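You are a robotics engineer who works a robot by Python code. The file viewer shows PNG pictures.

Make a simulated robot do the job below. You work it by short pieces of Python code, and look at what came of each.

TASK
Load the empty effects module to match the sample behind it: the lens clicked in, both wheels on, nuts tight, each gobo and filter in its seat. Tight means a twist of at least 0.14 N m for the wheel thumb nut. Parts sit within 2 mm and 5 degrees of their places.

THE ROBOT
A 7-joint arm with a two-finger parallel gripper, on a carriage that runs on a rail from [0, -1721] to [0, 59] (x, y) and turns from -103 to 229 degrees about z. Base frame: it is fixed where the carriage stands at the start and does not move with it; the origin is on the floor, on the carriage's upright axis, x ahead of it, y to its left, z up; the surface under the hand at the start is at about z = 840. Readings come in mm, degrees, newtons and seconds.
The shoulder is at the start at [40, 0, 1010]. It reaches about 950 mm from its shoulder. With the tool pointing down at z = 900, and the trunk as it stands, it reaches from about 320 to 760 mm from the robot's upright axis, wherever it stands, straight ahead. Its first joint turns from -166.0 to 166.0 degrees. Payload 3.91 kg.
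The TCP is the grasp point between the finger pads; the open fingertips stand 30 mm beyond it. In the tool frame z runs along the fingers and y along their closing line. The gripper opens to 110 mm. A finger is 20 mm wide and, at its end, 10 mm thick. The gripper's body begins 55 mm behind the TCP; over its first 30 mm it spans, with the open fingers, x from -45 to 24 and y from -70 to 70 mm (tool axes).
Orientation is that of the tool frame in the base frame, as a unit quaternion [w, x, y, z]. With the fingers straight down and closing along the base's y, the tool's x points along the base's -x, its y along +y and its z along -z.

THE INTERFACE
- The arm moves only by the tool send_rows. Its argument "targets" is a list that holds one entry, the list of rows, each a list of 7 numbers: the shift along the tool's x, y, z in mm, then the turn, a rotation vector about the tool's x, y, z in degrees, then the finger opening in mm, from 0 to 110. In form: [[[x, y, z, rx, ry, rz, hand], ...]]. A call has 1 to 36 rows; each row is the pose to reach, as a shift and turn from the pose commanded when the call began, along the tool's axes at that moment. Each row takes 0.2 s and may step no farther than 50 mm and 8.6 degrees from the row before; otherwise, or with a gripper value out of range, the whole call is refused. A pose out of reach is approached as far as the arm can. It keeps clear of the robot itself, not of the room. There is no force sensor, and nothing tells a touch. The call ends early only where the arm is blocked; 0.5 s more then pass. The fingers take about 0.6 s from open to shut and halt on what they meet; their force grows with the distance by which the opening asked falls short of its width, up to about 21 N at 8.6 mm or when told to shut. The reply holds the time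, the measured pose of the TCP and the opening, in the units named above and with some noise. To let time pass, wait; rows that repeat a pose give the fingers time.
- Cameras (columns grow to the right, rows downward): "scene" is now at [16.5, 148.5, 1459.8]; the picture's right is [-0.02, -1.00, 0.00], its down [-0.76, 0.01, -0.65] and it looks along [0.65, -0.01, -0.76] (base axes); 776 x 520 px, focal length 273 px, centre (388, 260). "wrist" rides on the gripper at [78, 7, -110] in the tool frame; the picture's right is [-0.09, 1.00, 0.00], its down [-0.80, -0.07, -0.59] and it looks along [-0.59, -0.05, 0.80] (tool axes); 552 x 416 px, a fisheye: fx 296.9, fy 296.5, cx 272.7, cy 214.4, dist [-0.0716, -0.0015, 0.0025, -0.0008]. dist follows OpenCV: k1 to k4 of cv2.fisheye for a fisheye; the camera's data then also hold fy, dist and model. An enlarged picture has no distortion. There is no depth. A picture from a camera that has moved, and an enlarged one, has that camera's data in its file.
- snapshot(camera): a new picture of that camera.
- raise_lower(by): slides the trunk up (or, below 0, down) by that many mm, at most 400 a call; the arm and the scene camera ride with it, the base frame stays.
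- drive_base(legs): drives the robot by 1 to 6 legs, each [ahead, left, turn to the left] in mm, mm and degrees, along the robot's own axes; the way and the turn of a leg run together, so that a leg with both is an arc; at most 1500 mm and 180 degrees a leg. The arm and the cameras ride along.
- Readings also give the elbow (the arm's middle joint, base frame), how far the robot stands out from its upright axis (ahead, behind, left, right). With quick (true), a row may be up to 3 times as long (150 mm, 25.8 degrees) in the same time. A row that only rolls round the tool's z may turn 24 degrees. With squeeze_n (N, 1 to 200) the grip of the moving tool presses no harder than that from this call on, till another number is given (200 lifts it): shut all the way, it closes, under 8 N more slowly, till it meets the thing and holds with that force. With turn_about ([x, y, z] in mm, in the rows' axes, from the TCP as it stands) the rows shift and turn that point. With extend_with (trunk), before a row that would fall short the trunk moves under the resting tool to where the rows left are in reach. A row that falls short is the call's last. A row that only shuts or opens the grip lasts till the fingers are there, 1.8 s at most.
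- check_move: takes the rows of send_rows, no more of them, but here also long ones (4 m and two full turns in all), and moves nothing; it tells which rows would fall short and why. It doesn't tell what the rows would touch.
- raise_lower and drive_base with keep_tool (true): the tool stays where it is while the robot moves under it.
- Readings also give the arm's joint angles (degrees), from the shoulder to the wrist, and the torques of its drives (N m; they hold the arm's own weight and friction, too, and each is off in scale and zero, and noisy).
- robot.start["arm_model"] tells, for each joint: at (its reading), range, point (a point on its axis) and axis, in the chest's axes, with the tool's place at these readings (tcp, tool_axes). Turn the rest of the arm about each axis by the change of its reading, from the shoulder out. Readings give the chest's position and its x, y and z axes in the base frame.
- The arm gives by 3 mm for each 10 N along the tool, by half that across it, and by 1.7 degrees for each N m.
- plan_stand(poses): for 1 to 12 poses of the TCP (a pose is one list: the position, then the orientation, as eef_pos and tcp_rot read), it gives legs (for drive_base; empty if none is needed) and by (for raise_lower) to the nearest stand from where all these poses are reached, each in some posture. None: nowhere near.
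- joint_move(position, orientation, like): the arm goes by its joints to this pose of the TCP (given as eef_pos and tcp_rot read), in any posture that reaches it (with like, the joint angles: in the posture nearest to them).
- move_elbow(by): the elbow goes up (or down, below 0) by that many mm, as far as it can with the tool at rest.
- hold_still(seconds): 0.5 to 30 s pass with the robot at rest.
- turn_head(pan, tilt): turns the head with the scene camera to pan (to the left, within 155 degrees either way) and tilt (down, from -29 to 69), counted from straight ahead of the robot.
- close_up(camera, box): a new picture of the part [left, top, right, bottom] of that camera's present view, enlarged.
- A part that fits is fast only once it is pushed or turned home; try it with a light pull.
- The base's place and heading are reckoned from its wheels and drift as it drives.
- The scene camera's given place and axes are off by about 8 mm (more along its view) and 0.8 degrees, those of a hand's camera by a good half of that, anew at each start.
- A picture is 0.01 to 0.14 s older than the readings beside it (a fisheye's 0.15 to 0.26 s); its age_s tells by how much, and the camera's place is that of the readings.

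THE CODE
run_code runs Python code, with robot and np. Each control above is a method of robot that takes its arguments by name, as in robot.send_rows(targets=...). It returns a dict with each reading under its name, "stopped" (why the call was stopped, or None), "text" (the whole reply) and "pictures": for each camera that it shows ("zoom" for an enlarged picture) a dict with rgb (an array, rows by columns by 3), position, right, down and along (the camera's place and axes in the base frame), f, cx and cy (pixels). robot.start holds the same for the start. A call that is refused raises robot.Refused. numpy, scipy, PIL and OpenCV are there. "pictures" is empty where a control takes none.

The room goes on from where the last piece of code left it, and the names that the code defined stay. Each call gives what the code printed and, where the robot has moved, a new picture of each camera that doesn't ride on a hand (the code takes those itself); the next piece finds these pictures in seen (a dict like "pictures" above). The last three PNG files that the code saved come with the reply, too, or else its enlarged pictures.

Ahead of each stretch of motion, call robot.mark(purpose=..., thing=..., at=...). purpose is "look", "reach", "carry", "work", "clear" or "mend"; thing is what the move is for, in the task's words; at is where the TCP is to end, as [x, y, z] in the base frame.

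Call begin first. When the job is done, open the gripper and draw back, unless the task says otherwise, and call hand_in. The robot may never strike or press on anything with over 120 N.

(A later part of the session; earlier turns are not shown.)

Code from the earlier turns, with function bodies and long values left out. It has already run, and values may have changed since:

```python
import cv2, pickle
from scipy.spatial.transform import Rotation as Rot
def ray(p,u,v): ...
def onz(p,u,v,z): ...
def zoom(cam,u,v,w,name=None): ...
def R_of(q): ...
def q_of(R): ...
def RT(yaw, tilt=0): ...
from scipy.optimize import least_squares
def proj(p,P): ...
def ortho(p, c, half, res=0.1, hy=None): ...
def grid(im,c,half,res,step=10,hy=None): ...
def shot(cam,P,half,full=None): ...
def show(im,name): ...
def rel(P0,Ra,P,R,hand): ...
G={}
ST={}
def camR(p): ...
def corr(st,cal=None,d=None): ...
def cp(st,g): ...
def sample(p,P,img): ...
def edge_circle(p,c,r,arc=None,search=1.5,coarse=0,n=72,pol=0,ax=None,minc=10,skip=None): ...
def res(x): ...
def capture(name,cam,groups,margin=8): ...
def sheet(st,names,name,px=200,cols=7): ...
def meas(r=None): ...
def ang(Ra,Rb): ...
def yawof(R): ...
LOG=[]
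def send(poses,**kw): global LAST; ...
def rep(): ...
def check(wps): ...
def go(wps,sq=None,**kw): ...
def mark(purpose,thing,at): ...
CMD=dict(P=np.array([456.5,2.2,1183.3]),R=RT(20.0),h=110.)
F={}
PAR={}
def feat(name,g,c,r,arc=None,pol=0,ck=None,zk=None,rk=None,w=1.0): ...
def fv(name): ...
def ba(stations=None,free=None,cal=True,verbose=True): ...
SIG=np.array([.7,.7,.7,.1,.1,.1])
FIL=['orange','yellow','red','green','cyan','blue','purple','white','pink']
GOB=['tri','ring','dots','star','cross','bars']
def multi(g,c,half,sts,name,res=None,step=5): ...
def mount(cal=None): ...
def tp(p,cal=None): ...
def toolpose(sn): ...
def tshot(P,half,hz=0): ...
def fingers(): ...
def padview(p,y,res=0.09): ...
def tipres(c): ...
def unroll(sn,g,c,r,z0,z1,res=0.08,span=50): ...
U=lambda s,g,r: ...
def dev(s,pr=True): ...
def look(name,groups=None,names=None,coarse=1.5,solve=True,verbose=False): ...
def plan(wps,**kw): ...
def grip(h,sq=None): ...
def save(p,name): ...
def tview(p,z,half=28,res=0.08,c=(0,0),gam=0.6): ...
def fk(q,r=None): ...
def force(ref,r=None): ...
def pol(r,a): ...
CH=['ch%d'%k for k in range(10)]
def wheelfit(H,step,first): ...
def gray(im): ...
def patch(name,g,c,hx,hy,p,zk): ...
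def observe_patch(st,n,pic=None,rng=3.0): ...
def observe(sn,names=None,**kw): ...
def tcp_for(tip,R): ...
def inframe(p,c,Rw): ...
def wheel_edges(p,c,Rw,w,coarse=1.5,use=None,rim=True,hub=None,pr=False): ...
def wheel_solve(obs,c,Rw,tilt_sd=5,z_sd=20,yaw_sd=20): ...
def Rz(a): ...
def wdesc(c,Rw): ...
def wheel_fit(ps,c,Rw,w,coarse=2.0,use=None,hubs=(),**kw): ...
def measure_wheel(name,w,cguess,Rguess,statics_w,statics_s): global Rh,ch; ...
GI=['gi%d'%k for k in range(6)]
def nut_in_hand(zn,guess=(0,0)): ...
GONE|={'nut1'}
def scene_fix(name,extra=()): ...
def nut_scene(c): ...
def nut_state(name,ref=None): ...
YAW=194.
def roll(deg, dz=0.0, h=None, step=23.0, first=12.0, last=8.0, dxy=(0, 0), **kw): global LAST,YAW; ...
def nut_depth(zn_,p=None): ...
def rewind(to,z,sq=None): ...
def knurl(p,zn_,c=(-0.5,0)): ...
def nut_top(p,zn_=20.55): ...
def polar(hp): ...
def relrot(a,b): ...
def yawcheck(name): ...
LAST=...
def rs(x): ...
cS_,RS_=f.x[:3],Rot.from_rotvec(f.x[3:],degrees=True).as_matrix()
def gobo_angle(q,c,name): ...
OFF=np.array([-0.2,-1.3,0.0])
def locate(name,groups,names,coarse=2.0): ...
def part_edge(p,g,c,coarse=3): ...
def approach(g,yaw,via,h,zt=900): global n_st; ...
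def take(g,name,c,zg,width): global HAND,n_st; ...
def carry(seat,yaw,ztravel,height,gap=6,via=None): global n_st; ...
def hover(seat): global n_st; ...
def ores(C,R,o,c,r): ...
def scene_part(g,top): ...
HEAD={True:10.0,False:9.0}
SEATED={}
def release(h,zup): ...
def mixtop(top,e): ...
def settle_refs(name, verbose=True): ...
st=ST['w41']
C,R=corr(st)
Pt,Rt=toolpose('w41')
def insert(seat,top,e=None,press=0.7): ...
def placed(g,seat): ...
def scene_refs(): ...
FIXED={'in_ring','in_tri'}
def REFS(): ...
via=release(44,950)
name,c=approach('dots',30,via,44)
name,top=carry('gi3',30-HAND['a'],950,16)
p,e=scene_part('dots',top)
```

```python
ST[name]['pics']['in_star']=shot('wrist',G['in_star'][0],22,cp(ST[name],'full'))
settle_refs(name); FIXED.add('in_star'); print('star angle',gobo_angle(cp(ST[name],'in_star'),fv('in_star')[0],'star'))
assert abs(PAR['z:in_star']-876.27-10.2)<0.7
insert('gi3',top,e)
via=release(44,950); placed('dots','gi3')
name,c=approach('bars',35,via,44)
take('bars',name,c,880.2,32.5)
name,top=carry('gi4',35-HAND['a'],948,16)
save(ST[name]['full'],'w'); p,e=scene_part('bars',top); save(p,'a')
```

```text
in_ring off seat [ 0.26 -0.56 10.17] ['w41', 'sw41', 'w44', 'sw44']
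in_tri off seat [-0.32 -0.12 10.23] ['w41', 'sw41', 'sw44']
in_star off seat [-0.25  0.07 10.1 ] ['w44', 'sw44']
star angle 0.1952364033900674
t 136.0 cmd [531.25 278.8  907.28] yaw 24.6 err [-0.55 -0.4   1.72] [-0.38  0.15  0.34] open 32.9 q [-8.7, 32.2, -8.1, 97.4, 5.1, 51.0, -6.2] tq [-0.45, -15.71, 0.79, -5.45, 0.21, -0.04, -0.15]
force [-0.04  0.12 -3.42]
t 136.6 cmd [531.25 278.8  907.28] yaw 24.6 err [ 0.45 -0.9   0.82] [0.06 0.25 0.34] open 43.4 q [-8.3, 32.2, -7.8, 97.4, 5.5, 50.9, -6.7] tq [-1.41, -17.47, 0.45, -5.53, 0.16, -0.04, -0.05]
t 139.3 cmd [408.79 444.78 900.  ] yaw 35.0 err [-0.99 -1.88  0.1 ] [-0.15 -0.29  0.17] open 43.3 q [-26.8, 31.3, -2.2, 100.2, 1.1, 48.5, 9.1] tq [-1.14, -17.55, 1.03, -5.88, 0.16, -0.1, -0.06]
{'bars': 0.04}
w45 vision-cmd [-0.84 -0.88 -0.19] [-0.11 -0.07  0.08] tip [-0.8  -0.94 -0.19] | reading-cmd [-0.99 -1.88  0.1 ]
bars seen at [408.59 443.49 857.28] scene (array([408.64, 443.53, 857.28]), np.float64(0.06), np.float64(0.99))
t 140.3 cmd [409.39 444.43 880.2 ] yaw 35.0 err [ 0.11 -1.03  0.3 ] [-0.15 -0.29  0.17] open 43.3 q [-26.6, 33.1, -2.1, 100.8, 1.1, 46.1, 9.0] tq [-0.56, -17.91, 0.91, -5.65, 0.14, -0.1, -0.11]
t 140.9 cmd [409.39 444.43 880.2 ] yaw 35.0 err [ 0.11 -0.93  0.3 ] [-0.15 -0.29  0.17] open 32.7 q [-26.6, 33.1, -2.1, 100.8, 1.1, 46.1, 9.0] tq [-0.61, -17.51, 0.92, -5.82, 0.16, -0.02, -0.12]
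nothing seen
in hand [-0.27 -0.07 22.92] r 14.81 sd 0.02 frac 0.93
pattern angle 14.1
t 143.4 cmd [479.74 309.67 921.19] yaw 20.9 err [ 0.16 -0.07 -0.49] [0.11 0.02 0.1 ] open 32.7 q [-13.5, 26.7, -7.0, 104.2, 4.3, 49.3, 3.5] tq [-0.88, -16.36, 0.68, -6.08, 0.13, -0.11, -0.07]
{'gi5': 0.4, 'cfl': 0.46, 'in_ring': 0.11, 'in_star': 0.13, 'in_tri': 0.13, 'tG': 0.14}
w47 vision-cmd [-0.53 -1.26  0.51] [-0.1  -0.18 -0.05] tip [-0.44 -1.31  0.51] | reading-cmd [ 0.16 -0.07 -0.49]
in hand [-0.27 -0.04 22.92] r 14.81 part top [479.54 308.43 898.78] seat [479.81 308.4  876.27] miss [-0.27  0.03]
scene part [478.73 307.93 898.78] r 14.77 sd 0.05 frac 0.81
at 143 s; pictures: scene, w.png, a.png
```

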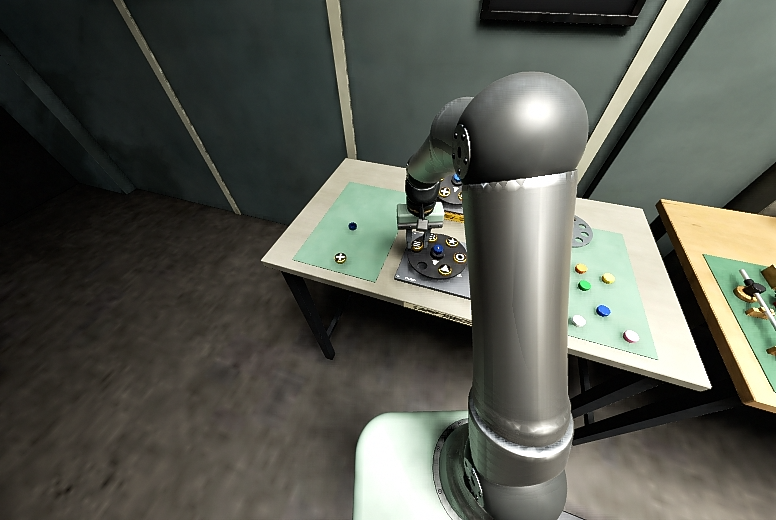

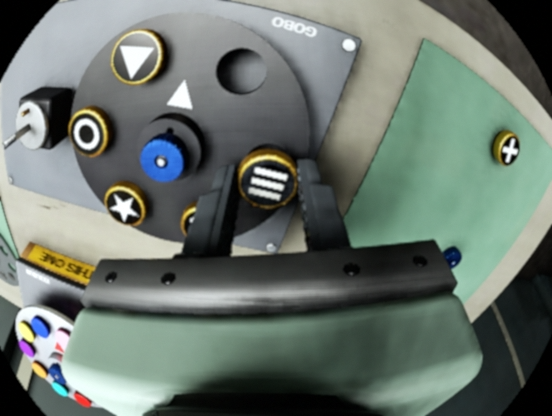

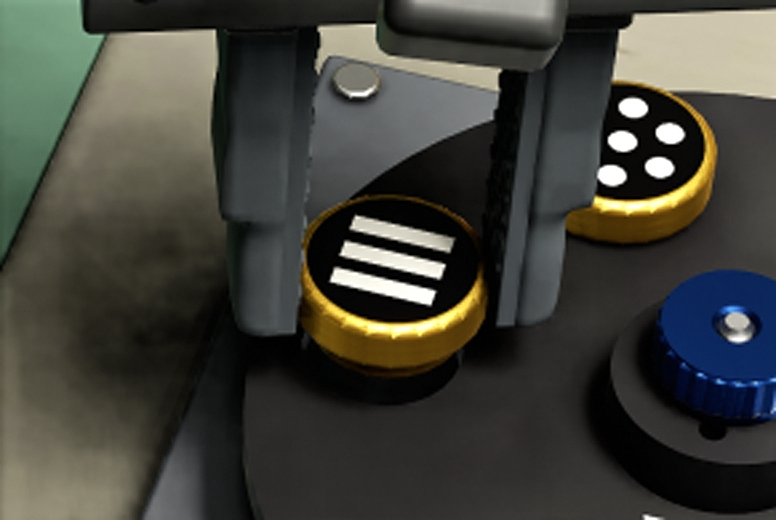

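```python
ss=scene_fix('sn',['gi5']); print(list(ss['obs']),ss['d']); ss['obs'].pop('gi5',None); ba(['sn'],free=[],cal=False,verbose=False); fs=cp(ss,'full')
for k in ['in_ring','in_tri','in_star','in_dots']:
    ss['pics'][k]=shot('scene',G[k][0],22,fs); e_=part_edge(cp(ss,k),k[3:],fv(k)[0],2); print(k,e_['c']-fv(k)[0],round(e_['sd'],2),round(e_['frac'],2))
for k in ['gi5']:
    e_=edge_circle(cp(ss,k),*fv(k),None,0.5,1.5,minc=3); print(k,e_['c']-fv(k)[0],e_['r'],round(e_['sd'],2),round(e_['frac'],2))
ss['pics']['n']=shot('scene',fv('gi4')[0],22,fs); e_=edge_circle(cp(ss,'n'),*fv('gi4'),(125,235),0.5,1.5,minc=3); print('gi4',e_['c']-fv('gi4')[0],e_['r'],round(e_['sd'],2),round(e_['frac'],2))
del ST['sn']
st=ST[name]
for k in ['gi5','in_ring','in_tri','in_star']:
    e_=edge_circle(cp(st,k),*fv(k),None,0.5,1.5,minc=3); print('wrist',k,e_['c']-fv(k)[0],e_['r'],round(e_['sd'],2),round(e_['frac'],2))
p=shot('wrist',(479.8,248.6,892),26,cp(st,'full')); p['rgb']=(255*(p['rgb']/255.)**0.6).astype(np.uint8); save(p,'a')
```

```text
['cross', 'orange', 'yellow', 'green', 'blue', 'white', 'pink', 'gi5', 'tG'] [-0.35 -0.28  0.16 -0.02  0.02  0.01]
in_ring [ 0.43 -0.    0.  ] 0.03 0.96
in_tri [ 0.2  -0.55  0.  ] 0.03 0.94
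in_star [0.16 0.3  0.  ] 0.04 0.85
in_dots [-0.2   0.81  0.  ] 0.07 0.61
gi5 [-0.34 -0.64  0.  ] 13.937063877898277 0.04 0.83
gi4 [-0.6   0.07  0.  ] 14.079015875951214 0.07 0.83
wrist gi5 [-0.49 -0.51  0.  ] 13.879449521385613 0.04 0.85
wrist in_ring [0.03 0.01 0.  ] 14.761630891163232 0.01 1.0
wrist in_tri [-0.11 -0.22  0.  ] 14.729826959773893 0.02 1.0
wrist in_star [-0.04  0.1   0.  ] 14.809793046096662 0.02 1.0
at 143 s; pictures: a.png
```

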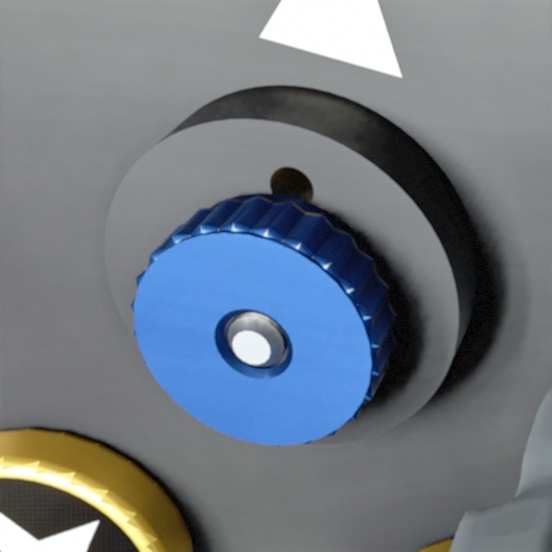

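```python
def turn_wheel(names,c,a,shift=(0,0)):
    for n in names:
        p_=Rz(a)@(fv(n)[0]-c)+c; PAR[F[n]['keys'][0]],PAR[F[n]['keys'][1]]=p_[:2]+shift
        for s in ST.values(): s['obs'].pop(n,None)
gc_=wheelfit(GI,60,30)[0]
turn_wheel(GI+['in_ring','in_tri','in_star','in_dots'],gc_,0.55,(-0.05,0.0))
name,top=hover('gi4'); p,e=scene_part('bars',top)
insert('gi4',top,e,press=0.4)
via=release(44,946); placed('bars','gi4')
name,c=approach('cross',38,via,44)
take('cross',name,c,880.0,32.5)
name,top=carry('gi5',38-HAND['a'],946,16)
save(ST[name]['full'],'w'); p,e=scene_part('cross',top); save(p,'a')
ss=scene_fix('sn'); ss['pics']['n']=shot('scene',fv('gi5')[0],22,cp(ss,'full')); e_=edge_circle(cp(ss,'n'),*fv('gi5'),(125,235),0.5,1.5,minc=3); print('gi5',e_['c']-fv('gi5')[0],e_['r'],round(e_['sd'],2),round(e_['frac'],2)); del ST['sn']
```

```text
{'gi5': 0.06, 'cfl': 0.12, 'in_ring': 0.07, 'in_star': 0.04, 'in_tri': 0.05, 'tG': 0.03}
w48 vision-cmd [-0.36 -1.22  0.88] [0.04 0.06 0.16] tip [-0.4  -1.2   0.88] | reading-cmd [ 0.16 -0.07 -0.49]
in hand [-0.27 -0.04 22.92] r 14.81 part top [479.62 308.52 899.15] seat [479.19 308.4  876.27] miss [0.43 0.12]
scene part [478.38 307.86 899.15] r 14.75 sd 0.05 frac 0.81
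t 144.5 cmd [479.39 309.84 908.99] yaw 20.9 err [-0.29 -2.24  1.61] [0.11 0.02 0.1 ] open 32.7 q [-13.4, 27.7, -6.9, 104.7, 4.4, 47.8, 3.4] tq [-0.7, -16.18, 0.69, -5.92, 0.16, -0.08, -0.12]
force [-0.12 -0.03 -0.34]
t 145.1 cmd [479.39 309.84 908.99] yaw 20.9 err [-0.39 -2.24  1.61] [0.11 0.02 0.1 ] open 43.6 q [-13.4, 27.7, -6.9, 104.7, 4.4, 47.8, 3.4] tq [-0.82, -16.26, 0.61, -6.05, 0.14, -0.02, -0.11]
t 147.8 cmd [400.74 511.44 900.  ] yaw 38.0 err [-1.24 -0.34  0.7 ] [0.07 0.15 0.07] open 43.6 q [-31.3, 36.8, -1.5, 90.1, 1.3, 53.1, 11.5] tq [-1.04, -19.36, 0.99, -6.26, 0.15, -0.12, -0.08]
{'cross': 0.03}
w49 vision-cmd [-0.22 -0.35  0.61] [ 0.12  0.02 -0.04] tip [-0.23 -0.29  0.61] | reading-cmd [-1.24 -0.34  0.7 ]
cross seen at [400.54 510.13 857.28] scene (array([400.56, 510.15, 857.28]), np.float64(0.07), np.float64(0.94))
t 148.6 cmd [400.77 510.42 880.  ] yaw 38.0 err [-0.47 -1.42  1.7 ] [-0.04  0.11  0.07] open 43.6 q [-31.2, 38.3, -1.4, 91.0, 1.3, 50.7, 11.3] tq [-0.53, -19.27, 1.04, -6.06, 0.12, -0.09, -0.15]
t 149.6 cmd [400.77 510.42 880.  ] yaw 38.0 err [-0.87 -2.42  0.8 ] [0.07 0.15 0.07] open 32.9 q [-31.1, 38.3, -1.3, 91.1, 1.3, 50.6, 11.3] tq [-0.79, -19.11, 0.99, -6.56, 0.14, -0.02, -0.11]
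nothing seen
in hand [-2.18 -0.02 22.72] r 14.91 sd 0.02 frac 0.67
pattern angle 17.2
t 152.5 cmd [425.34 278.86 920.99] yaw 20.8 err [ 0.56 -2.46  0.01] [-0.06  0.34  0.05] open 32.9 q [-14.9, 19.3, -8.4, 116.4, 4.1, 44.8, 3.2] tq [-1.19, -13.65, 0.79, -5.69, 0.1, -0.05, -0.06]
{'cfl': 0.13, 'in_ring': 0.07, 'in_tri': 0.01, 'tG': 0.02}
w51 vision-cmd [-0.56 -1.92  0.67] [0.03 0.18 0.11] tip [-0.65 -1.91  0.67] | reading-cmd [ 0.56 -2.46  0.01]
in hand [-2.16 -0.01 22.72] r 14.90 part top [426.73 277.71 898.93] seat [427.18 278.32 876.27] miss [-0.45 -0.6 ]
scene part [426.01 277.63 898.93] r 14.78 sd 0.05 frac 0.85
gi5 [-0.35 -0.32  0.  ] 13.568861972930014 0.04 0.54
at 153 s; pictures: scene, w.png, a.png
```

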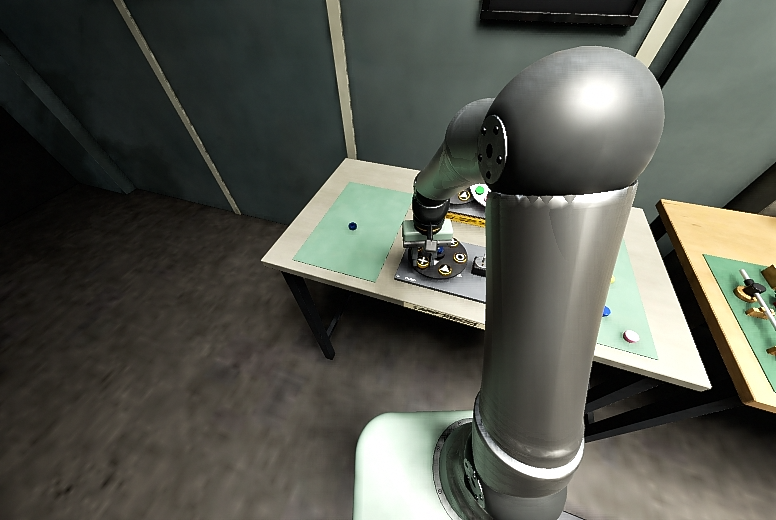

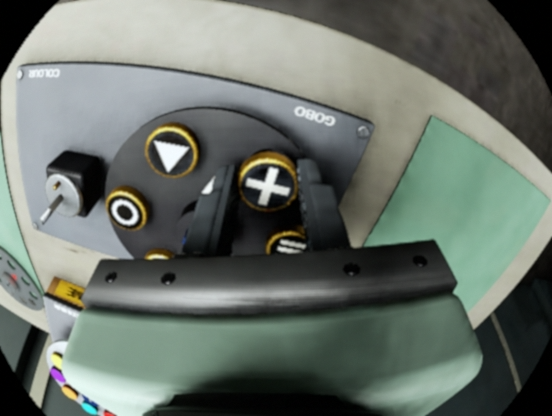

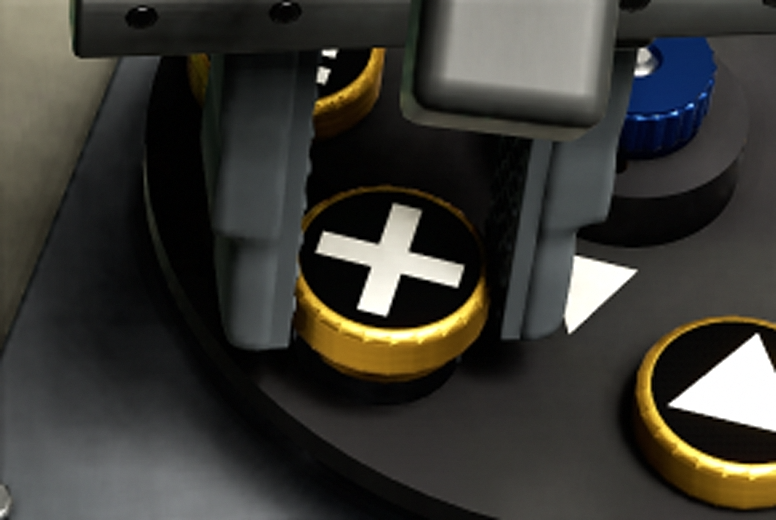

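```python
HAND['c']=np.array([-1.6,0,21.8]); top=np.array([426.2,277.65,899])
insert('gi5',top,None,press=0.6)
via=release(44,950); placed('cross','gi5')
ccw=np.r_[fv('cbore')[0][:2],0]; print(ccw,PAR['z:cwtop'],wheelfit(CH,36,18)[2].mean())
Rc=RT(-25,11)
for tl in [8,10,11]:
    R_=RT(-25,tl); print(tl,check([(np.array([560,120,985]),RT(0,4),56),(tcp_for(ccw+[-10,4,900],R_),R_,56),(tcp_for(ccw+[0,0,850],R_),R_,56)]))
mark('reach','colour wheel',tcp_for(ccw+[0,0,850.5],Rc))
go(via+[([500,205,1000],RT(8,2),56)],blend=25,vend=6)
name='w60'; locate(name,[g for g in G if g.startswith('in_')]+['cs','tG','tC'],['ctop','cfl','tG','tC'])
settle_refs(name)
for g in ['tri','star','dots','bars','cross']:
    st=ST[name] if 'in_'+g in ST[name]['obs'] else ST['s'+name]; print(g,round(float(gobo_angle(cp(st,'in_'+g),fv('in_'+g)[0],g)),1))
save(ST[name]['full'],'w')
```

```text
t 153.7 cmd [426.12 279.4  907.67] yaw 20.8 err [ 0.68 -1.4   2.23] [-0.04  0.23  0.05] open 32.9 q [-14.7, 20.7, -8.2, 116.8, 4.4, 43.0, 2.9] tq [-0.61, -13.81, 0.74, -5.18, 0.13, -0.1, -0.12]
force [ 0.13 -0.12 -0.73]
t 154.2 cmd [426.12 279.4  907.67] yaw 20.8 err [-0.32 -1.5   0.93] [-0.04  0.23  0.05] open 43.6 q [-14.7, 20.8, -8.2, 116.8, 4.5, 42.9, 2.9] tq [-0.89, -13.47, 0.61, -5.7, 0.11, 0.05, -0.1]
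[ 739.1  -101.03    0.  ] 847.3937636973143 131.3608324418218
8 every row is in reach
10 every row is in reach
11 every row is in reach
t 155.9 cmd [ 500.  205. 1000.] yaw 8.0 err [ 0.2 -0.8  1.2] [0.07 0.17 0.26] open 55.9 q [-7.4, 17.4, -13.8, 104.6, 4.8, 56.6, 3.6] tq [-1.34, -13.49, 0.48, -7.08, 0.08, -0.15, -0.11]
{'ctop': 0.08, 'cfl': 0.16, 'tG': 0.02, 'tC': 0.04}
w60 vision-cmd [-3.08  1.55 -1.46] [0.14 0.18 0.68] tip [-3.17  1.64 -1.46] | reading-cmd [ 0.2 -0.8  1.2]
in_ring off seat [ 0.3  -0.46 10.04] ['w48', 'w51', 'w60', 'sw60']
in_tri off seat [-0.2  -0.09  9.97] ['w48', 'w51', 'w60', 'sw60']
in_star off seat [-0.18 -0.03  9.84] ['w48', 'w60', 'sw60']
in_dots off seat [-2.27 -0.19 12.37] ['sw60']
in_bars off seat [0.45 0.18 9.91] ['w60', 'sw60']
in_cross off seat [ 0.11 -0.05  9.97] ['w60', 'sw60']
tri 0.7
star 0.6
dots 0.7
bars 0.2
cross 0.0
at 156 s; pictures: scene, w.png
```

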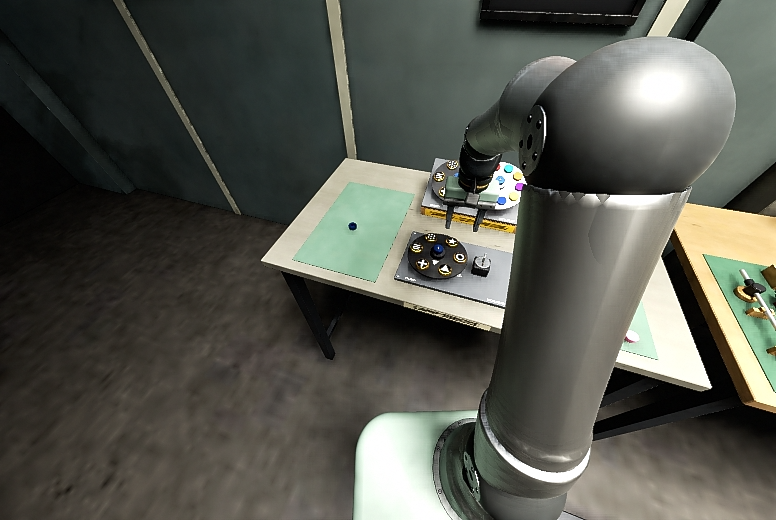

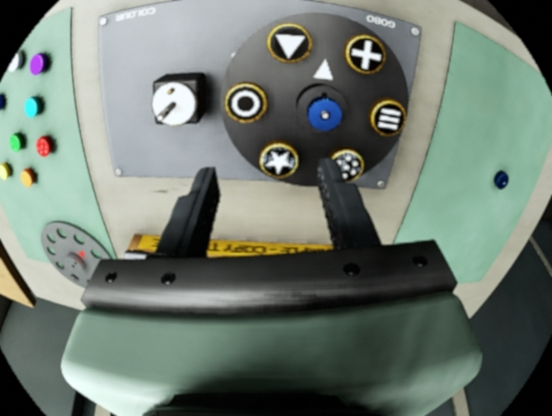

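```python
c0=fv('gi3')[0]+[0,0,10.0]
for s_ in ['w60','sw60']:
    e_=edge_circle(cp(ST[s_],'in_dots'),c0,2.7,None,0.5,1.5,pol=-1); print(s_,'centre dot off seat',e_['c']-c0,round(e_['r'],2),round(e_['sd'],2),round(e_['frac'],2))
PAR['x:in_dots'],PAR['y:in_dots'],PAR['z:in_dots']=e_['c']
FIXED|={'in_bars','in_cross'}
ST['w60']['sig']=SIG*4
fs=cp(ST['sw60'],'full'); pn=shot('scene',(479.8,248.6,900),22,fs)
q=inframe(cp(ST['s0'],'sg'),cS_,RS_); a_=ortho(q,(11,1,0),20,0.08)
show(np.hstack([cv2.resize(pn['rgb'],(748,501)),a_]),'a')
Rc=RT(-25,10)
go([([615,-45,985],RT(-14,7),56),(tcp_for(ccw+[-4,2,912],Rc),Rc,56),(tcp_for(ccw+[0.2,1.3,874],Rc),Rc,56)],blend=40,vend=3)
G['cw']=(ccw+[0,0,847.4],88); G['cwh']=(ccw+[0,0,860],26)
st=locate('w61',['cw','cwh']+FIL,CH+['cbore','cpin']+FIL); save(st['full'],'w')
ss=scene_fix('sn'); ss['pics']['cw']=shot('scene',*G['cw'],cp(ss,'full')); print(observe('sn',CH)); del ST['sn']
```

```text
w60 centre dot off seat [0.28 0.18 0.  ] 2.61 0.02 1.0
sw60 centre dot off seat [0.37 0.19 0.  ] 2.57 0.04 1.0
t 159.4 cmd [734.58 -97.53 903.54] yaw -25.0 err [ 0.52 -0.67  2.16] [-0.15 -0.08 -0.07] open 55.9 q [23.1, 56.6, -22.5, 55.6, 19.1, 60.9, 2.7] tq [-0.7, -23.95, -1.34, -6.78, 0.14, -0.27, -0.14]
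{'ch0': 0.09, 'ch1': 0.1, 'ch2': 0.11, 'ch3': 0.08, 'ch5': 0.05, 'ch6': 0.11, 'ch8': 0.1, 'ch9': 0.1, 'cbore': 0.12, 'cpin': 0.03}
w61 vision-cmd [ 0.99 -0.69  0.24] [-0.04 -0.11  0.1 ] tip [ 1.05 -0.7   0.25] | reading-cmd [ 0.52 -0.67  2.16]
[]
at 159 s; pictures: scene, a.png, w.png
```

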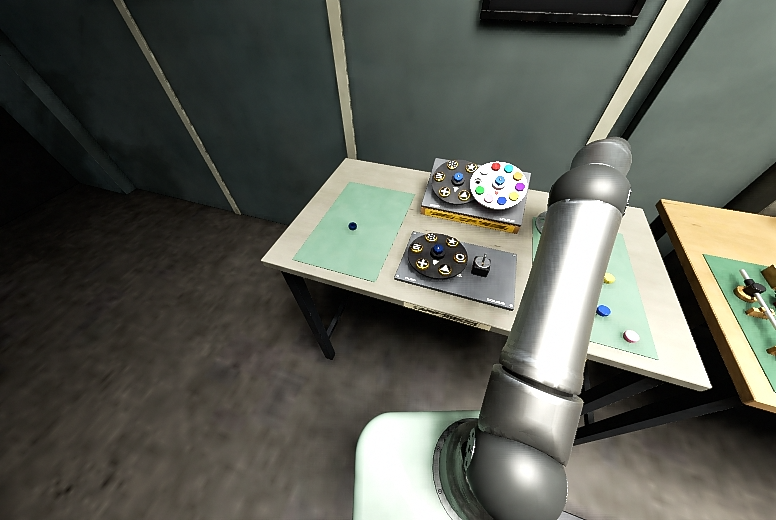

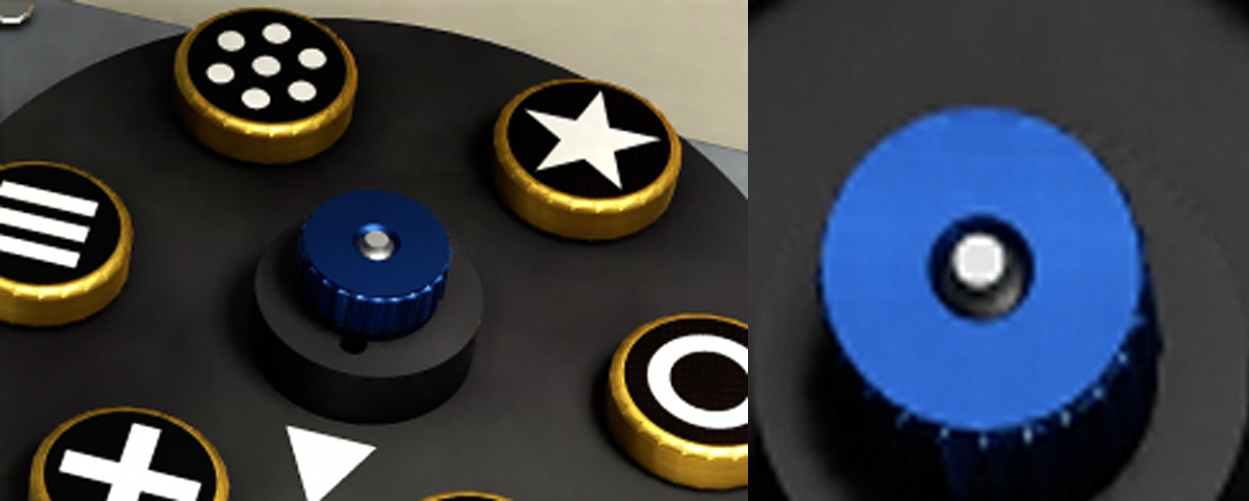

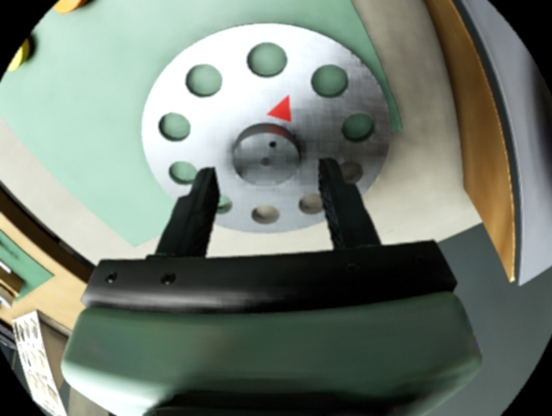

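```python
eT=dev('w61',False)[2]
go([(tcp_for(ccw-[eT[0],eT[1],0]+[0,0,851.3],Rc),Rc,56)],vend=3); grip(0)
assert abs(LAST['opening']-39.3)<1.2
q=robot.close_up(camera='wrist',box=[125,20,410,255])['pictures']['zoom']; qh=tshot([0,0,22],22,4)
ch0=Rc.T@(ccw+[0,0,PAR['z:cwtop']]-CMD['P']-np.r_[eT[:2],0]); Rh0=Rc.T@Rz(131.35)
ch,Rh,info=wheel_fit([tp(q)],ch0,Rh0,'c',hubs=[tp(qh)]); print(ch0,ch,Rot.from_matrix(Rh@Rh0.T).as_rotvec(degrees=True),info)
GONE|={'cw','cwh'}
cs=np.r_[fv('ctop')[0][:2],0]; Rc2=RT(23.65,10)
def wheel_tcp(c,R): return np.array(c,float)-R@ch-OFF
mark('carry','colour wheel',wheel_tcp(cs+[0,0,894.3],Rc2))
go([(tcp_for(ccw+[-8,0,905],Rc),Rc,0),(tcp_for([565,-55,955],RT(0,10)),RT(0,10),0),(wheel_tcp(cs+[0,0,962],Rc2),Rc2,0),(wheel_tcp(cs+[0,0,930],Rc2),Rc2,0)],blend=40,vmax=36,wmax=6.5,acc=10,vend=1.5)
st=locate('w62',['tC','tG','in_tri','in_cross','in_bars','in_ring']+FIL,['tC','tG','in_tri','in_cross','in_bars']+FIL); save(st['full'],'w')
def wheel_now(name):
    global ch,Rh
    q=robot.close_up(camera='wrist',box=[125,20,410,255])['pictures']['zoom']; qh=tshot([0,0,22],22,4)
    ch,Rh,info=wheel_fit([tp(q)],ch,Rh,'c',coarse=1.0,hubs=[tp(qh)]); print('in hand',ch,info['rms'])
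    Pt,Rt=toolpose(name); cW=Pt+Rt@ch; print('wrist',wdesc(cW,Rt@Rh))
    ss=scene_fix('sn',['in_bars','in_cross','nut2']); print(list(ss['obs'])); ss['pics']['wheel']=shot('scene',cW,88,cp(ss,'full')); p=cp(ss,'wheel'); del ST['sn']; save(p,'a')
    try:
        cS,RS,info=wheel_fit([p],cW,Rt@Rh,'c',tilt_sd=0.15,z_sd=0.8); print('scene',wdesc(cS,RS),info['rms'],info['sd'][:3])
    except Exception as ex: cS=None; print('scene fit failed')
    return cW,cS
cW,cS=wheel_now('w62'); print('shaft',fv('ctop')[0])
```

```text
t 160.3 cmd [733.32 -98.12 880.84] yaw -25.0 err [-0.32 -0.08  1.16] [-0.15 -0.08 -0.07] open 55.9 q [23.1, 57.7, -22.0, 57.3, 19.4, 58.2, 2.3] tq [-0.88, -23.55, -1.35, -6.85, 0.15, -0.34, -0.11]
t 161.3 cmd [733.32 -98.12 880.84] yaw -25.0 err [-0.22  0.22  1.16] [-0.15 -0.08 -0.07] open 39.7 q [23.1, 57.7, -22.0, 57.3, 19.4, 58.2, 2.3] tq [-0.94, -23.51, -1.66, -7.19, 0.06, -0.08, -0.04]
[ 0.68 -0.   33.85] [ 0.54 -0.03 33.33] [-0.05  0.25  0.14] {'sd': array([0.05, 0.03, 0.08, 0.06, 0.06, 0.03]), 'dr': array([ 0.  , -0.06]), 'rms': {0: 0.03, 1: 0.03, 2: 0.03, 3: 0.05, 5: 0.1, 7: 0.11, 8: 0.1, 9: 0.06, 'p': 0.08}}
t 165.7 cmd [475.2  127.7  962.91] yaw 23.6 err [ 1.   -1.2   0.79] [ 0.03 -0.07 -0.01] open 39.7 q [7.0, 11.5, -8.3, 120.1, 7.7, 39.2, -24.2] tq [-0.87, -12.54, 0.93, -7.01, 0.23, -0.36, -0.11]
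{'in_tri': 0.05, 'in_cross': 0.09, 'in_bars': 0.07, 'orange': 0.16, 'red': 0.1, 'green': 0.12, 'cyan': 0.07, 'purple': 0.05, 'tG': 0.04}
w62 vision-cmd [-0.02 -1.55 -0.38] [ 0.01 -0.04  0.12] tip [ 0.   -1.53 -0.38] | reading-cmd [ 1.   -1.2   0.79]
in hand [ 0.55  0.01 33.29] {0: 0.04, 1: 0.04, 2: 0.04, 3: 0.09, 5: 0.06, 8: 0.1, 9: 0.03, 'b': 0.07, 'p': 0.06}
wrist c [480.   128.29 929.66] az 180.01 tilt [ 0.37 -0.03]
['in_bars', 'in_cross', 'nut2', 'tG', 'tC']
scene c [478.92 128.76 929.97] az 180.01 tilt [ 0.1  -0.05] {0: 0.04, 1: 0.04, 2: 0.04, 3: 0.07, 6: 0.05, 7: 0.03, 8: 0.05, 9: 0.05, 'R60': 0.05} [0.28 0.05 0.28]
shaft [479.83 128.49 920.32]
at 166 s; pictures: scene, w.png, a.png
```

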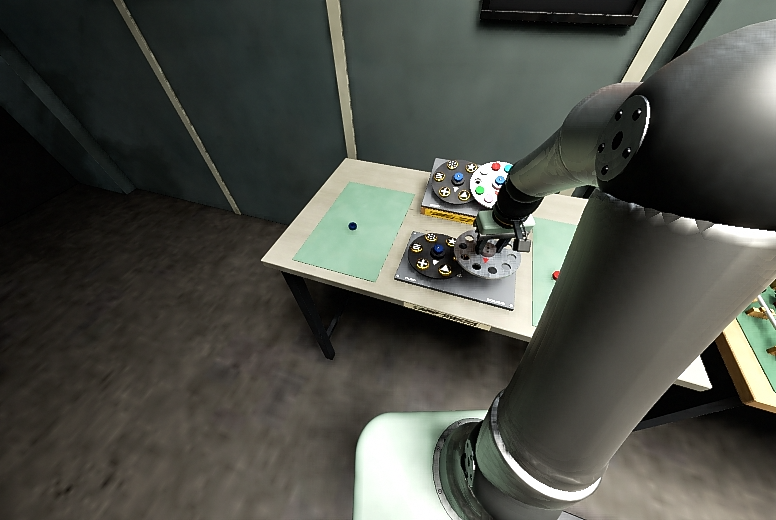

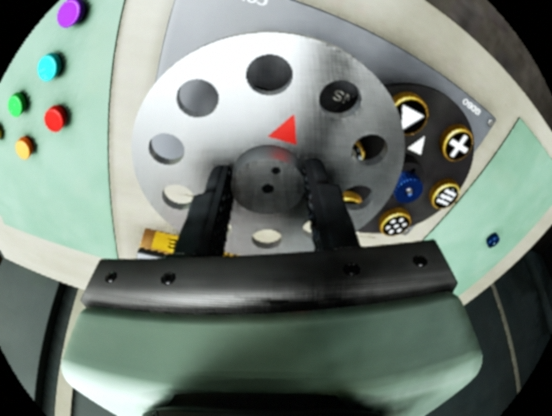

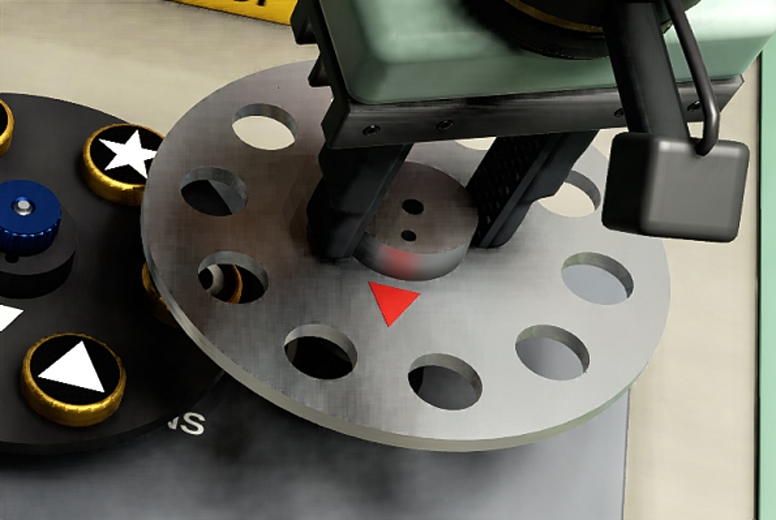

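```python
REF=LAST; Pst=CMD['P']+[0.1,0,0]
go([(Pst+[0,0,-8],Rc2,0)],acc=2,vend=2,vmax=3)
Fz=force(REF); print('force',Fz)
if Fz[2]>-4.5:
    go([(Pst+[0,0,-36.0],Rc2,0)],acc=4,vend=1.5,vmax=6)
    print('force',force(REF))
st=locate('w63',['tC','tG','in_tri','in_cross','in_bars']+FIL,['tC','tG','in_tri','in_cross','in_bars']+FIL); save(st['full'],'w')
cW,cS=wheel_now('w63'); print('flange',fv('cfl')[0])
```

```text
t 166.8 cmd [475.3  127.7  954.91] yaw 23.7 err [ 0.4  -0.5   0.19] [ 0.03 -0.07 -0.01] open 39.7 q [7.1, 12.3, -8.2, 120.5, 8.0, 38.0, -24.5] tq [-0.63, -12.94, 0.95, -6.94, 0.24, -0.35, -0.14]
force [-0.19 -0.09  0.51]
t 168.4 cmd [475.3  127.7  926.91] yaw 23.7 err [ 0.3  -1.1   1.49] [-0.05 -0.21 -0.03] open 39.7 q [7.6, 14.9, -7.6, 122.1, 9.2, 33.8, -25.8] tq [-1.14, -11.6, 0.62, -5.9, 0.14, -0.53, -0.08]
force [ 1.08 -0.3  -3.65]
{'in_tri': 0.04, 'in_cross': 0.09, 'red': 0.12, 'cyan': 0.09, 'tG': 0.11}
w63 vision-cmd [ 0.07 -1.11  1.07] [-0.05  0.02  0.14] tip [ 0.05 -1.12  1.07] | reading-cmd [ 0.3  -1.1   1.49]
in hand [ 0.63 -0.   33.23] {0: 0.05, 1: 0.03, 2: 0.05, 3: 0.08, 5: 0.05, 7: 0.12, 8: 0.09, 9: 0.04, 'R60': 0.05, 'b': 0.27, 'p': 0.08}
wrist c [480.08 128.64 895.15] az 180.05 tilt [0.43 0.03]
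['in_bars', 'in_cross', 'nut2', 'tG', 'tC']
scene c [479.54 129.06 895.35] az 180.04 tilt [ 0.06 -0.03] {0: 0.03, 1: 0.05, 2: 0.03, 3: 0.06, 6: 0.05, 7: 0.07, 8: 0.02, 9: 0.04, 'R60': 0.05} [0.28 0.06 0.3 ]
flange [479.83 128.49 887.93]
at 168 s; pictures: scene, w.png, a.png
```

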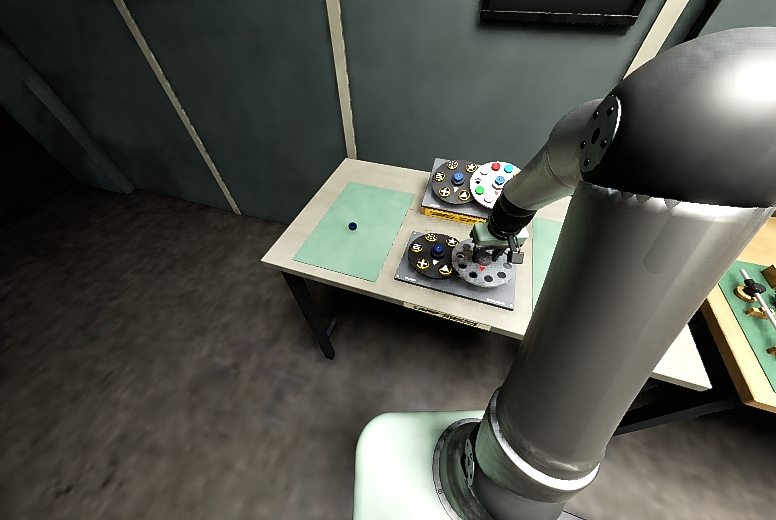

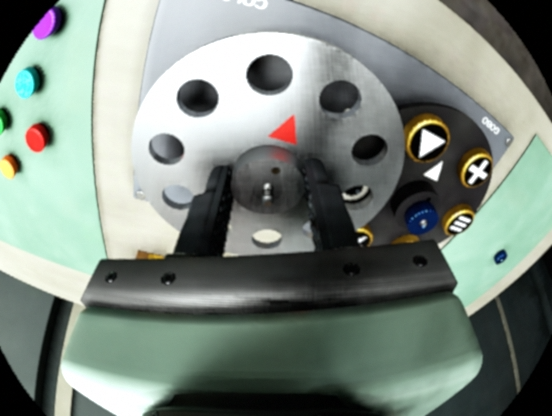

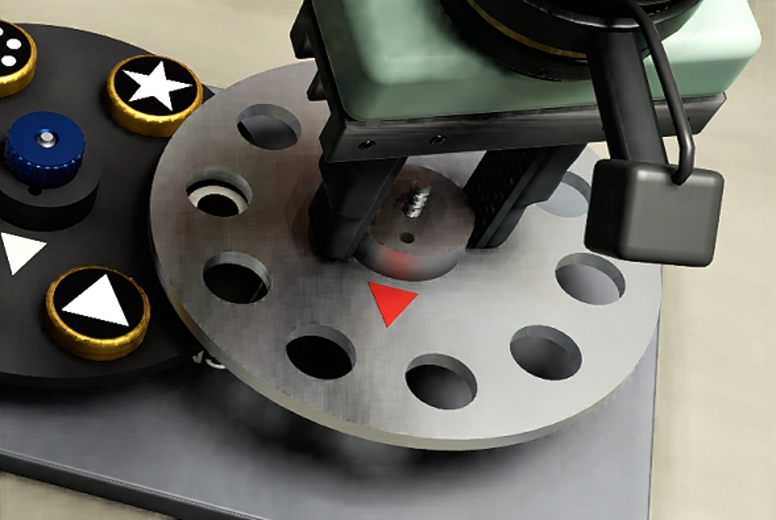

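```python
GONE|={'cs','in_ring'}
cwi=np.array([479.8,128.6,894.3]); CI=['ci%d'%k for k in range(10)]
for k in range(10):
    feat('ci%d'%k,'ci%d'%k,cwi+pol(60,180.05+18+36*k),11.0,zk='citop',rk='ci'); G['ci%d'%k]=(fv('ci%d'%k)[0],16)
mark('clear','colour wheel',CMD['P']+[0,0,40]); grip(54)
N=fv('nut2')[0]; Rn=RT(105)
mark('reach','thumb nut',[N[0],N[1],873.5])
P=np.r_[N[:2]-OFF[:2],893]
go([(CMD['P']+[0,0,45],Rc2,54),([500,300,972],RT(62,4),48),(P+[0,0,42],Rn,42),(P,Rn,42)],blend=32,vend=2.5)
st=locate('w64',['nut2'],['nut2']); save(st['full'],'w')
p=tshot([0,0,40],20,5); e=edge_circle(tp(p),(0,0,893-N[2]),4.15,None,0.5,3,minc=3); print(e['c'],e['r'],e['sd'])
e2=edge_circle(tp(p),(0,0,893-N[2]),12.55,(-50,50),0.5,3,minc=3); print(e2['c'],e2['r'],e2['sd'])
ss=scene_fix('s64',CI); print(list(ss['obs'])); ss['pics']['nut2']=shot('scene',N,24,cp(ss,'full')); e_=edge_circle(cp(ss,'nut2'),N,4.15,None,0.5,3,minc=3); print('scene nut',e_ and e_['c'],N)
```

```text
t 169.0 cmd [475.3  127.7  926.91] yaw 23.7 err [ 0.6  -1.1   0.29] [-0.05 -0.21 -0.03] open 54.5 q [7.6, 15.0, -7.6, 122.2, 9.1, 33.6, -25.7] tq [-0.41, -12.19, 0.97, -5.57, 0.26, -0.29, -0.15]
t 173.1 cmd [538.16 534.29 893.  ] yaw 105.0 err [-2.36 -0.29  0.5 ] [ 0.    0.   -0.05] open 42.4 q [-17.8, 55.2, 10.2, 57.3, -9.0, 68.2, -57.9] tq [-0.71, -23.28, 2.25, -7.15, 0.11, -0.12, -0.14]
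nothing seen
[-0.08 -0.11 39.94] 4.212165052136252 0.013199300177711067
[-0.1  -0.13 39.94] 12.6469141383682 0.03645327880488381
['orange', 'yellow', 'red', 'green', 'cyan', 'blue', 'purple', 'white', 'pink', 'ci0', 'ci1', 'ci2', 'ci3', 'ci4', 'ci5']
scene nut [539.44 534.56 853.06] [537.96 532.99 853.06]
at 173 s; pictures: scene, w.png
```

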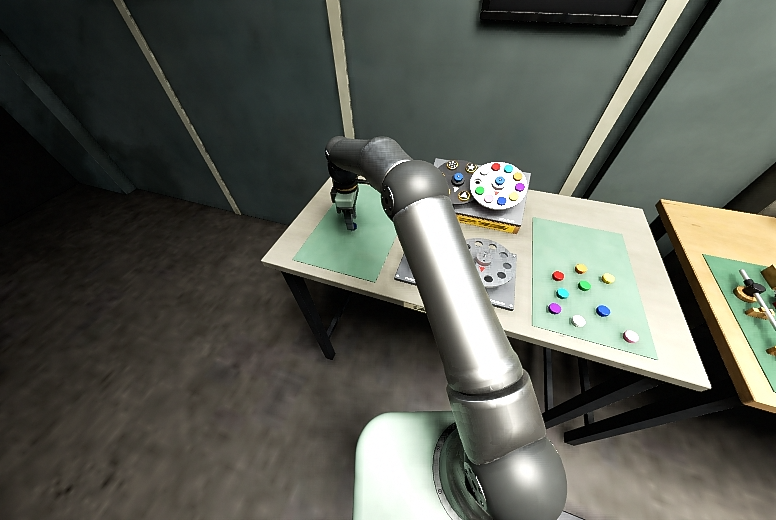

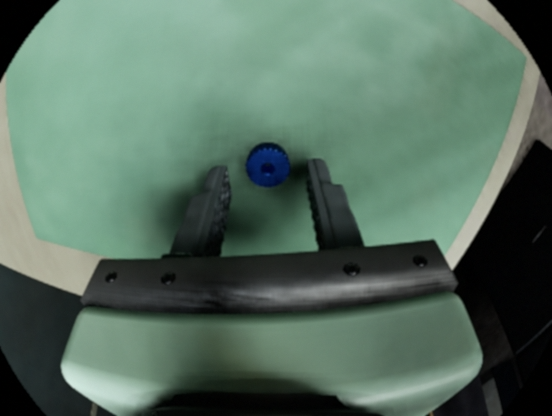

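```python
go([(np.r_[CMD['P'][:2]+(Rn@[0.3,-0.1,0])[:2],874.0],Rn,42)],vend=3); grip(0)
assert abs(LAST['opening']-24.1)<1.2
zn=20.4; p,o=nut_in_hand(zn); GONE|={'nut2'}
nh=o[-1]['c'].copy(); Rn2=RT(186); P=cs-Rn2@np.r_[nh[:2],0]-OFF
mark('carry','thumb nut',P+[0,0,944])
go([(CMD['P']+[-2,-5,60],RT(112),0),(P+[0,0,990],Rn2,0),(P+[0,0,957],Rn2,0)],blend=32,vend=2)
for n in CI: F[n]['arc']=None
st=locate('w65',CI+['in_star','in_dots','in_bars']+FIL,CI+FIL); save(st['full'],'w')
ss=scene_fix('s65',CI); print(list(ss['obs']))
ba(['s64','s65','w65'],free=CI,cal=False,verbose=False); dev('w65')
def ringfit(names,step,first):
    ks=[k for k,n in enumerate(names) if sum(n in s['obs'] for s in ST.values())>=1]
    Pp=np.array([fv(names[k])[0] for k in ks])
    f=least_squares(lambda x:(np.array([pol(60,x[2]+first+step*k)[:2]+x[:2] for k in ks])-Pp[:,:2]).ravel(),[480,128,180.],loss='soft_l1',f_scale=0.1)
    return f.x,np.abs(f.fun).max(),ks
print(ringfit(CI,36,18),PAR['z:citop'],PAR['r:ci'])
Pt,Rt=toolpose('w65'); p,o=nut_in_hand(zn); cn=Pt+Rt@o[-1]['c']; print('wrist nut',cn,'shaft',fv('ctop')[0])
ss['pics']['n']=shot('scene',cn,25,cp(ss,'full')); e=edge_circle(cp(ss,'n'),cn,4.15,None,0.6,2,minc=3); print('scene nut',e['c'],e['r'],e['sd'],e['frac']); save(ss['pics']['n'],'a')
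```

```text
t 174.0 cmd [538.34 534.02 874.  ] yaw 105.0 err [-0.54 -1.52  1.4 ] [ 0.    0.   -0.05] open 42.4 q [-17.8, 56.3, 10.1, 58.2, -9.2, 66.2, -57.8] tq [-0.76, -23.05, 2.21, -7.3, 0.11, -0.03, -0.13]
t 174.6 cmd [538.34 534.02 874.  ] yaw 105.0 err [-0.44 -1.42  1.2 ] [ 0.    0.   -0.05] open 23.7 q [-17.8, 56.3, 10.1, 58.1, -9.2, 66.2, -57.8] tq [-0.76, -23.44, 2.28, -7.24, 0.15, 0.0, -0.1]
  r 4.20 c [-0.64 -0.04 20.4 ] sd 0.02 frac 0.76
  r 12.54 c [-0.72 -0.1  20.4 ] sd 0.05 frac 0.71
t 178.5 cmd [480.76 129.77 957.  ] yaw -174.0 err [ 0.64 -0.47  0.6 ] [ 0.01 -0.11  0.07] open 23.7 q [33.3, 18.0, 24.0, 113.1, -9.4, 50.6, -170.5] tq [-0.47, -12.3, 2.2, -6.14, 0.05, -0.14, -0.09]
{'ci1': 0.1, 'ci2': 0.09, 'ci3': 0.07, 'ci4': 0.05, 'ci5': 0.06, 'ci6': 0.07, 'ci7': 0.06, 'ci8': 0.12, 'orange': 0.1, 'red': 0.12, 'green': 0.13, 'cyan': 0.12, 'blue': 0.17, 'purple': 0.1, 'white': 0.16}
w65 vision-cmd [-0.91 -1.66  0.41] [-0.   -0.2   0.21] tip [-0.8  -1.66  0.41] | reading-cmd [ 0.64 -0.47  0.6 ]
['orange', 'red', 'cyan', 'purple', 'ci0', 'ci1', 'ci2', 'ci3', 'ci6', 'ci7', 'ci8', 'ci9', 'tG', 'tC']
w65 vision-cmd [-0.43 -1.54  0.91] [ 0.07 -0.16  0.14] tip [-0.35 -1.5   0.91] | reading-cmd [ 0.64 -0.47  0.6 ]
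(array([480.16, 128.79, 180.05]), np.float64(0.13937903798597517), [0, 1, 2, 3, 4, 5, 6, 7, 8, 9]) 894.5782950880184 10.928810783477136
  r 4.18 c [-0.57 -0.   20.4 ] sd 0.02 frac 1.00
  r 12.61 c [-0.56  0.   20.4 ] sd 0.03 frac 0.96
wrist nut [479.83 128.19 937.51] shaft [479.83 128.49 920.32]
scene nut [479.48 128.51 937.51] 4.0798285336104385 0.11470587858118081 0.875
at 179 s; pictures: scene, w.png, a.png
```

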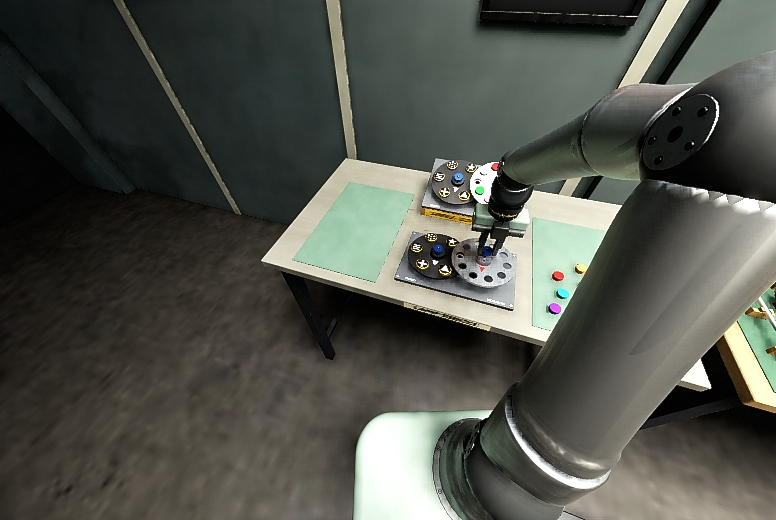

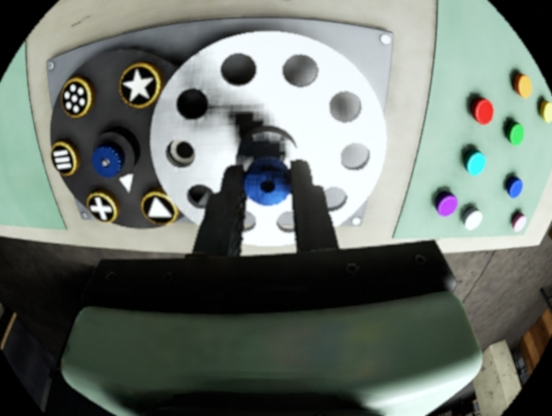

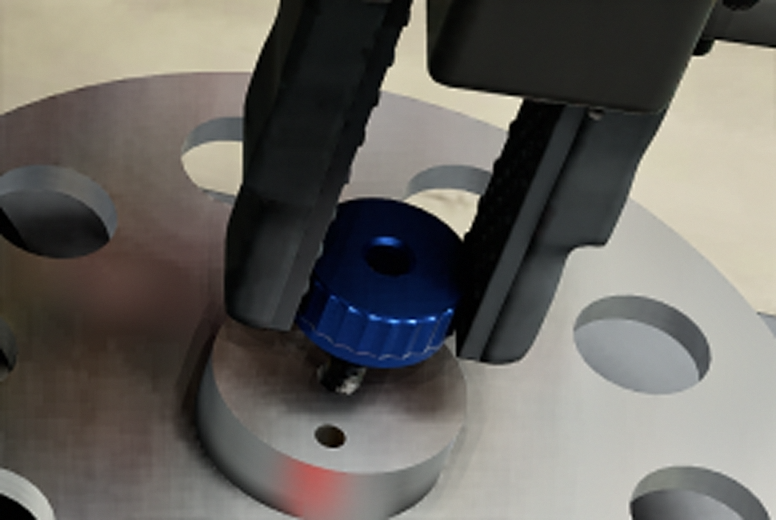

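```python
def roll(deg,dz=0.,h=None,step=23.,first=12.,last=8.,dxy=(0,0),about=(0,0),**kw):
    global YAW,LAST
    T=abs(deg)
    for N in range(1,40):
        k=np.arange(1,N+1); v=np.minimum(np.minimum(k*first,(N+1-k)*last),step)
        if v.sum()>=T: break
    s=np.cumsum(v)/v.sum(); h=CMD['h'] if h is None else h; d=CMD['R'].T@np.array([dxy[0],dxy[1],dz],float); a=np.array([about[0],about[1],0.])
    sh=[d*f+a-Rz(deg*f)@a for f in s]
    rows=[[float(x) for x in t]+[0.,0.,float(deg*f),float(h)] for t,f in zip(sh,s)]
    LAST=robot.send_rows(targets=[rows],**kw)
    YAW-=deg; CMD.update(P=CMD['P']+CMD['R']@sh[-1],R=RT(YAW),h=h); LOG.append((dict(CMD),{k:v for k,v in LAST.items() if k!='pictures'}))
    if LAST['stopped']: print('STOPPED',LAST['stopped']); print(LAST['text']); raise RuntimeError('stopped')
    rep()
REF=LAST; YAW=186.
go([(np.r_[CMD['P'][:2]+[0.1,0.15],943.1],Rn2,0)],acc=2.5,vend=1.2,vmax=3.5)
print('force',force(REF)); p,d0=nut_depth(zn)
for T in (360,370,380): print(T,robot.check_move(targets=[[[0,0,0,0,0,T*k/18,0] for k in range(1,19)]])['text'])
save(p,'a')
```

```text
t 179.9 cmd [480.86 129.92 943.1 ] yaw -174.0 err [-0.36 -1.72  0.9 ] [0.   0.   0.07] open 23.7 q [33.0, 19.3, 23.7, 113.8, -10.2, 48.9, -169.8] tq [-1.18, -11.77, 2.08, -6.84, 0.01, -0.79, -0.07]
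force [ 2.7   0.68 -1.88]
  nut centre [-0.75 -0.01 20.4 ] r 4.18 tip r 1.94 tip below nut top 3.24
360 every row is in reach
370 every row is in reach
380 every row is in reach
at 180 s; pictures: scene, a.png
```

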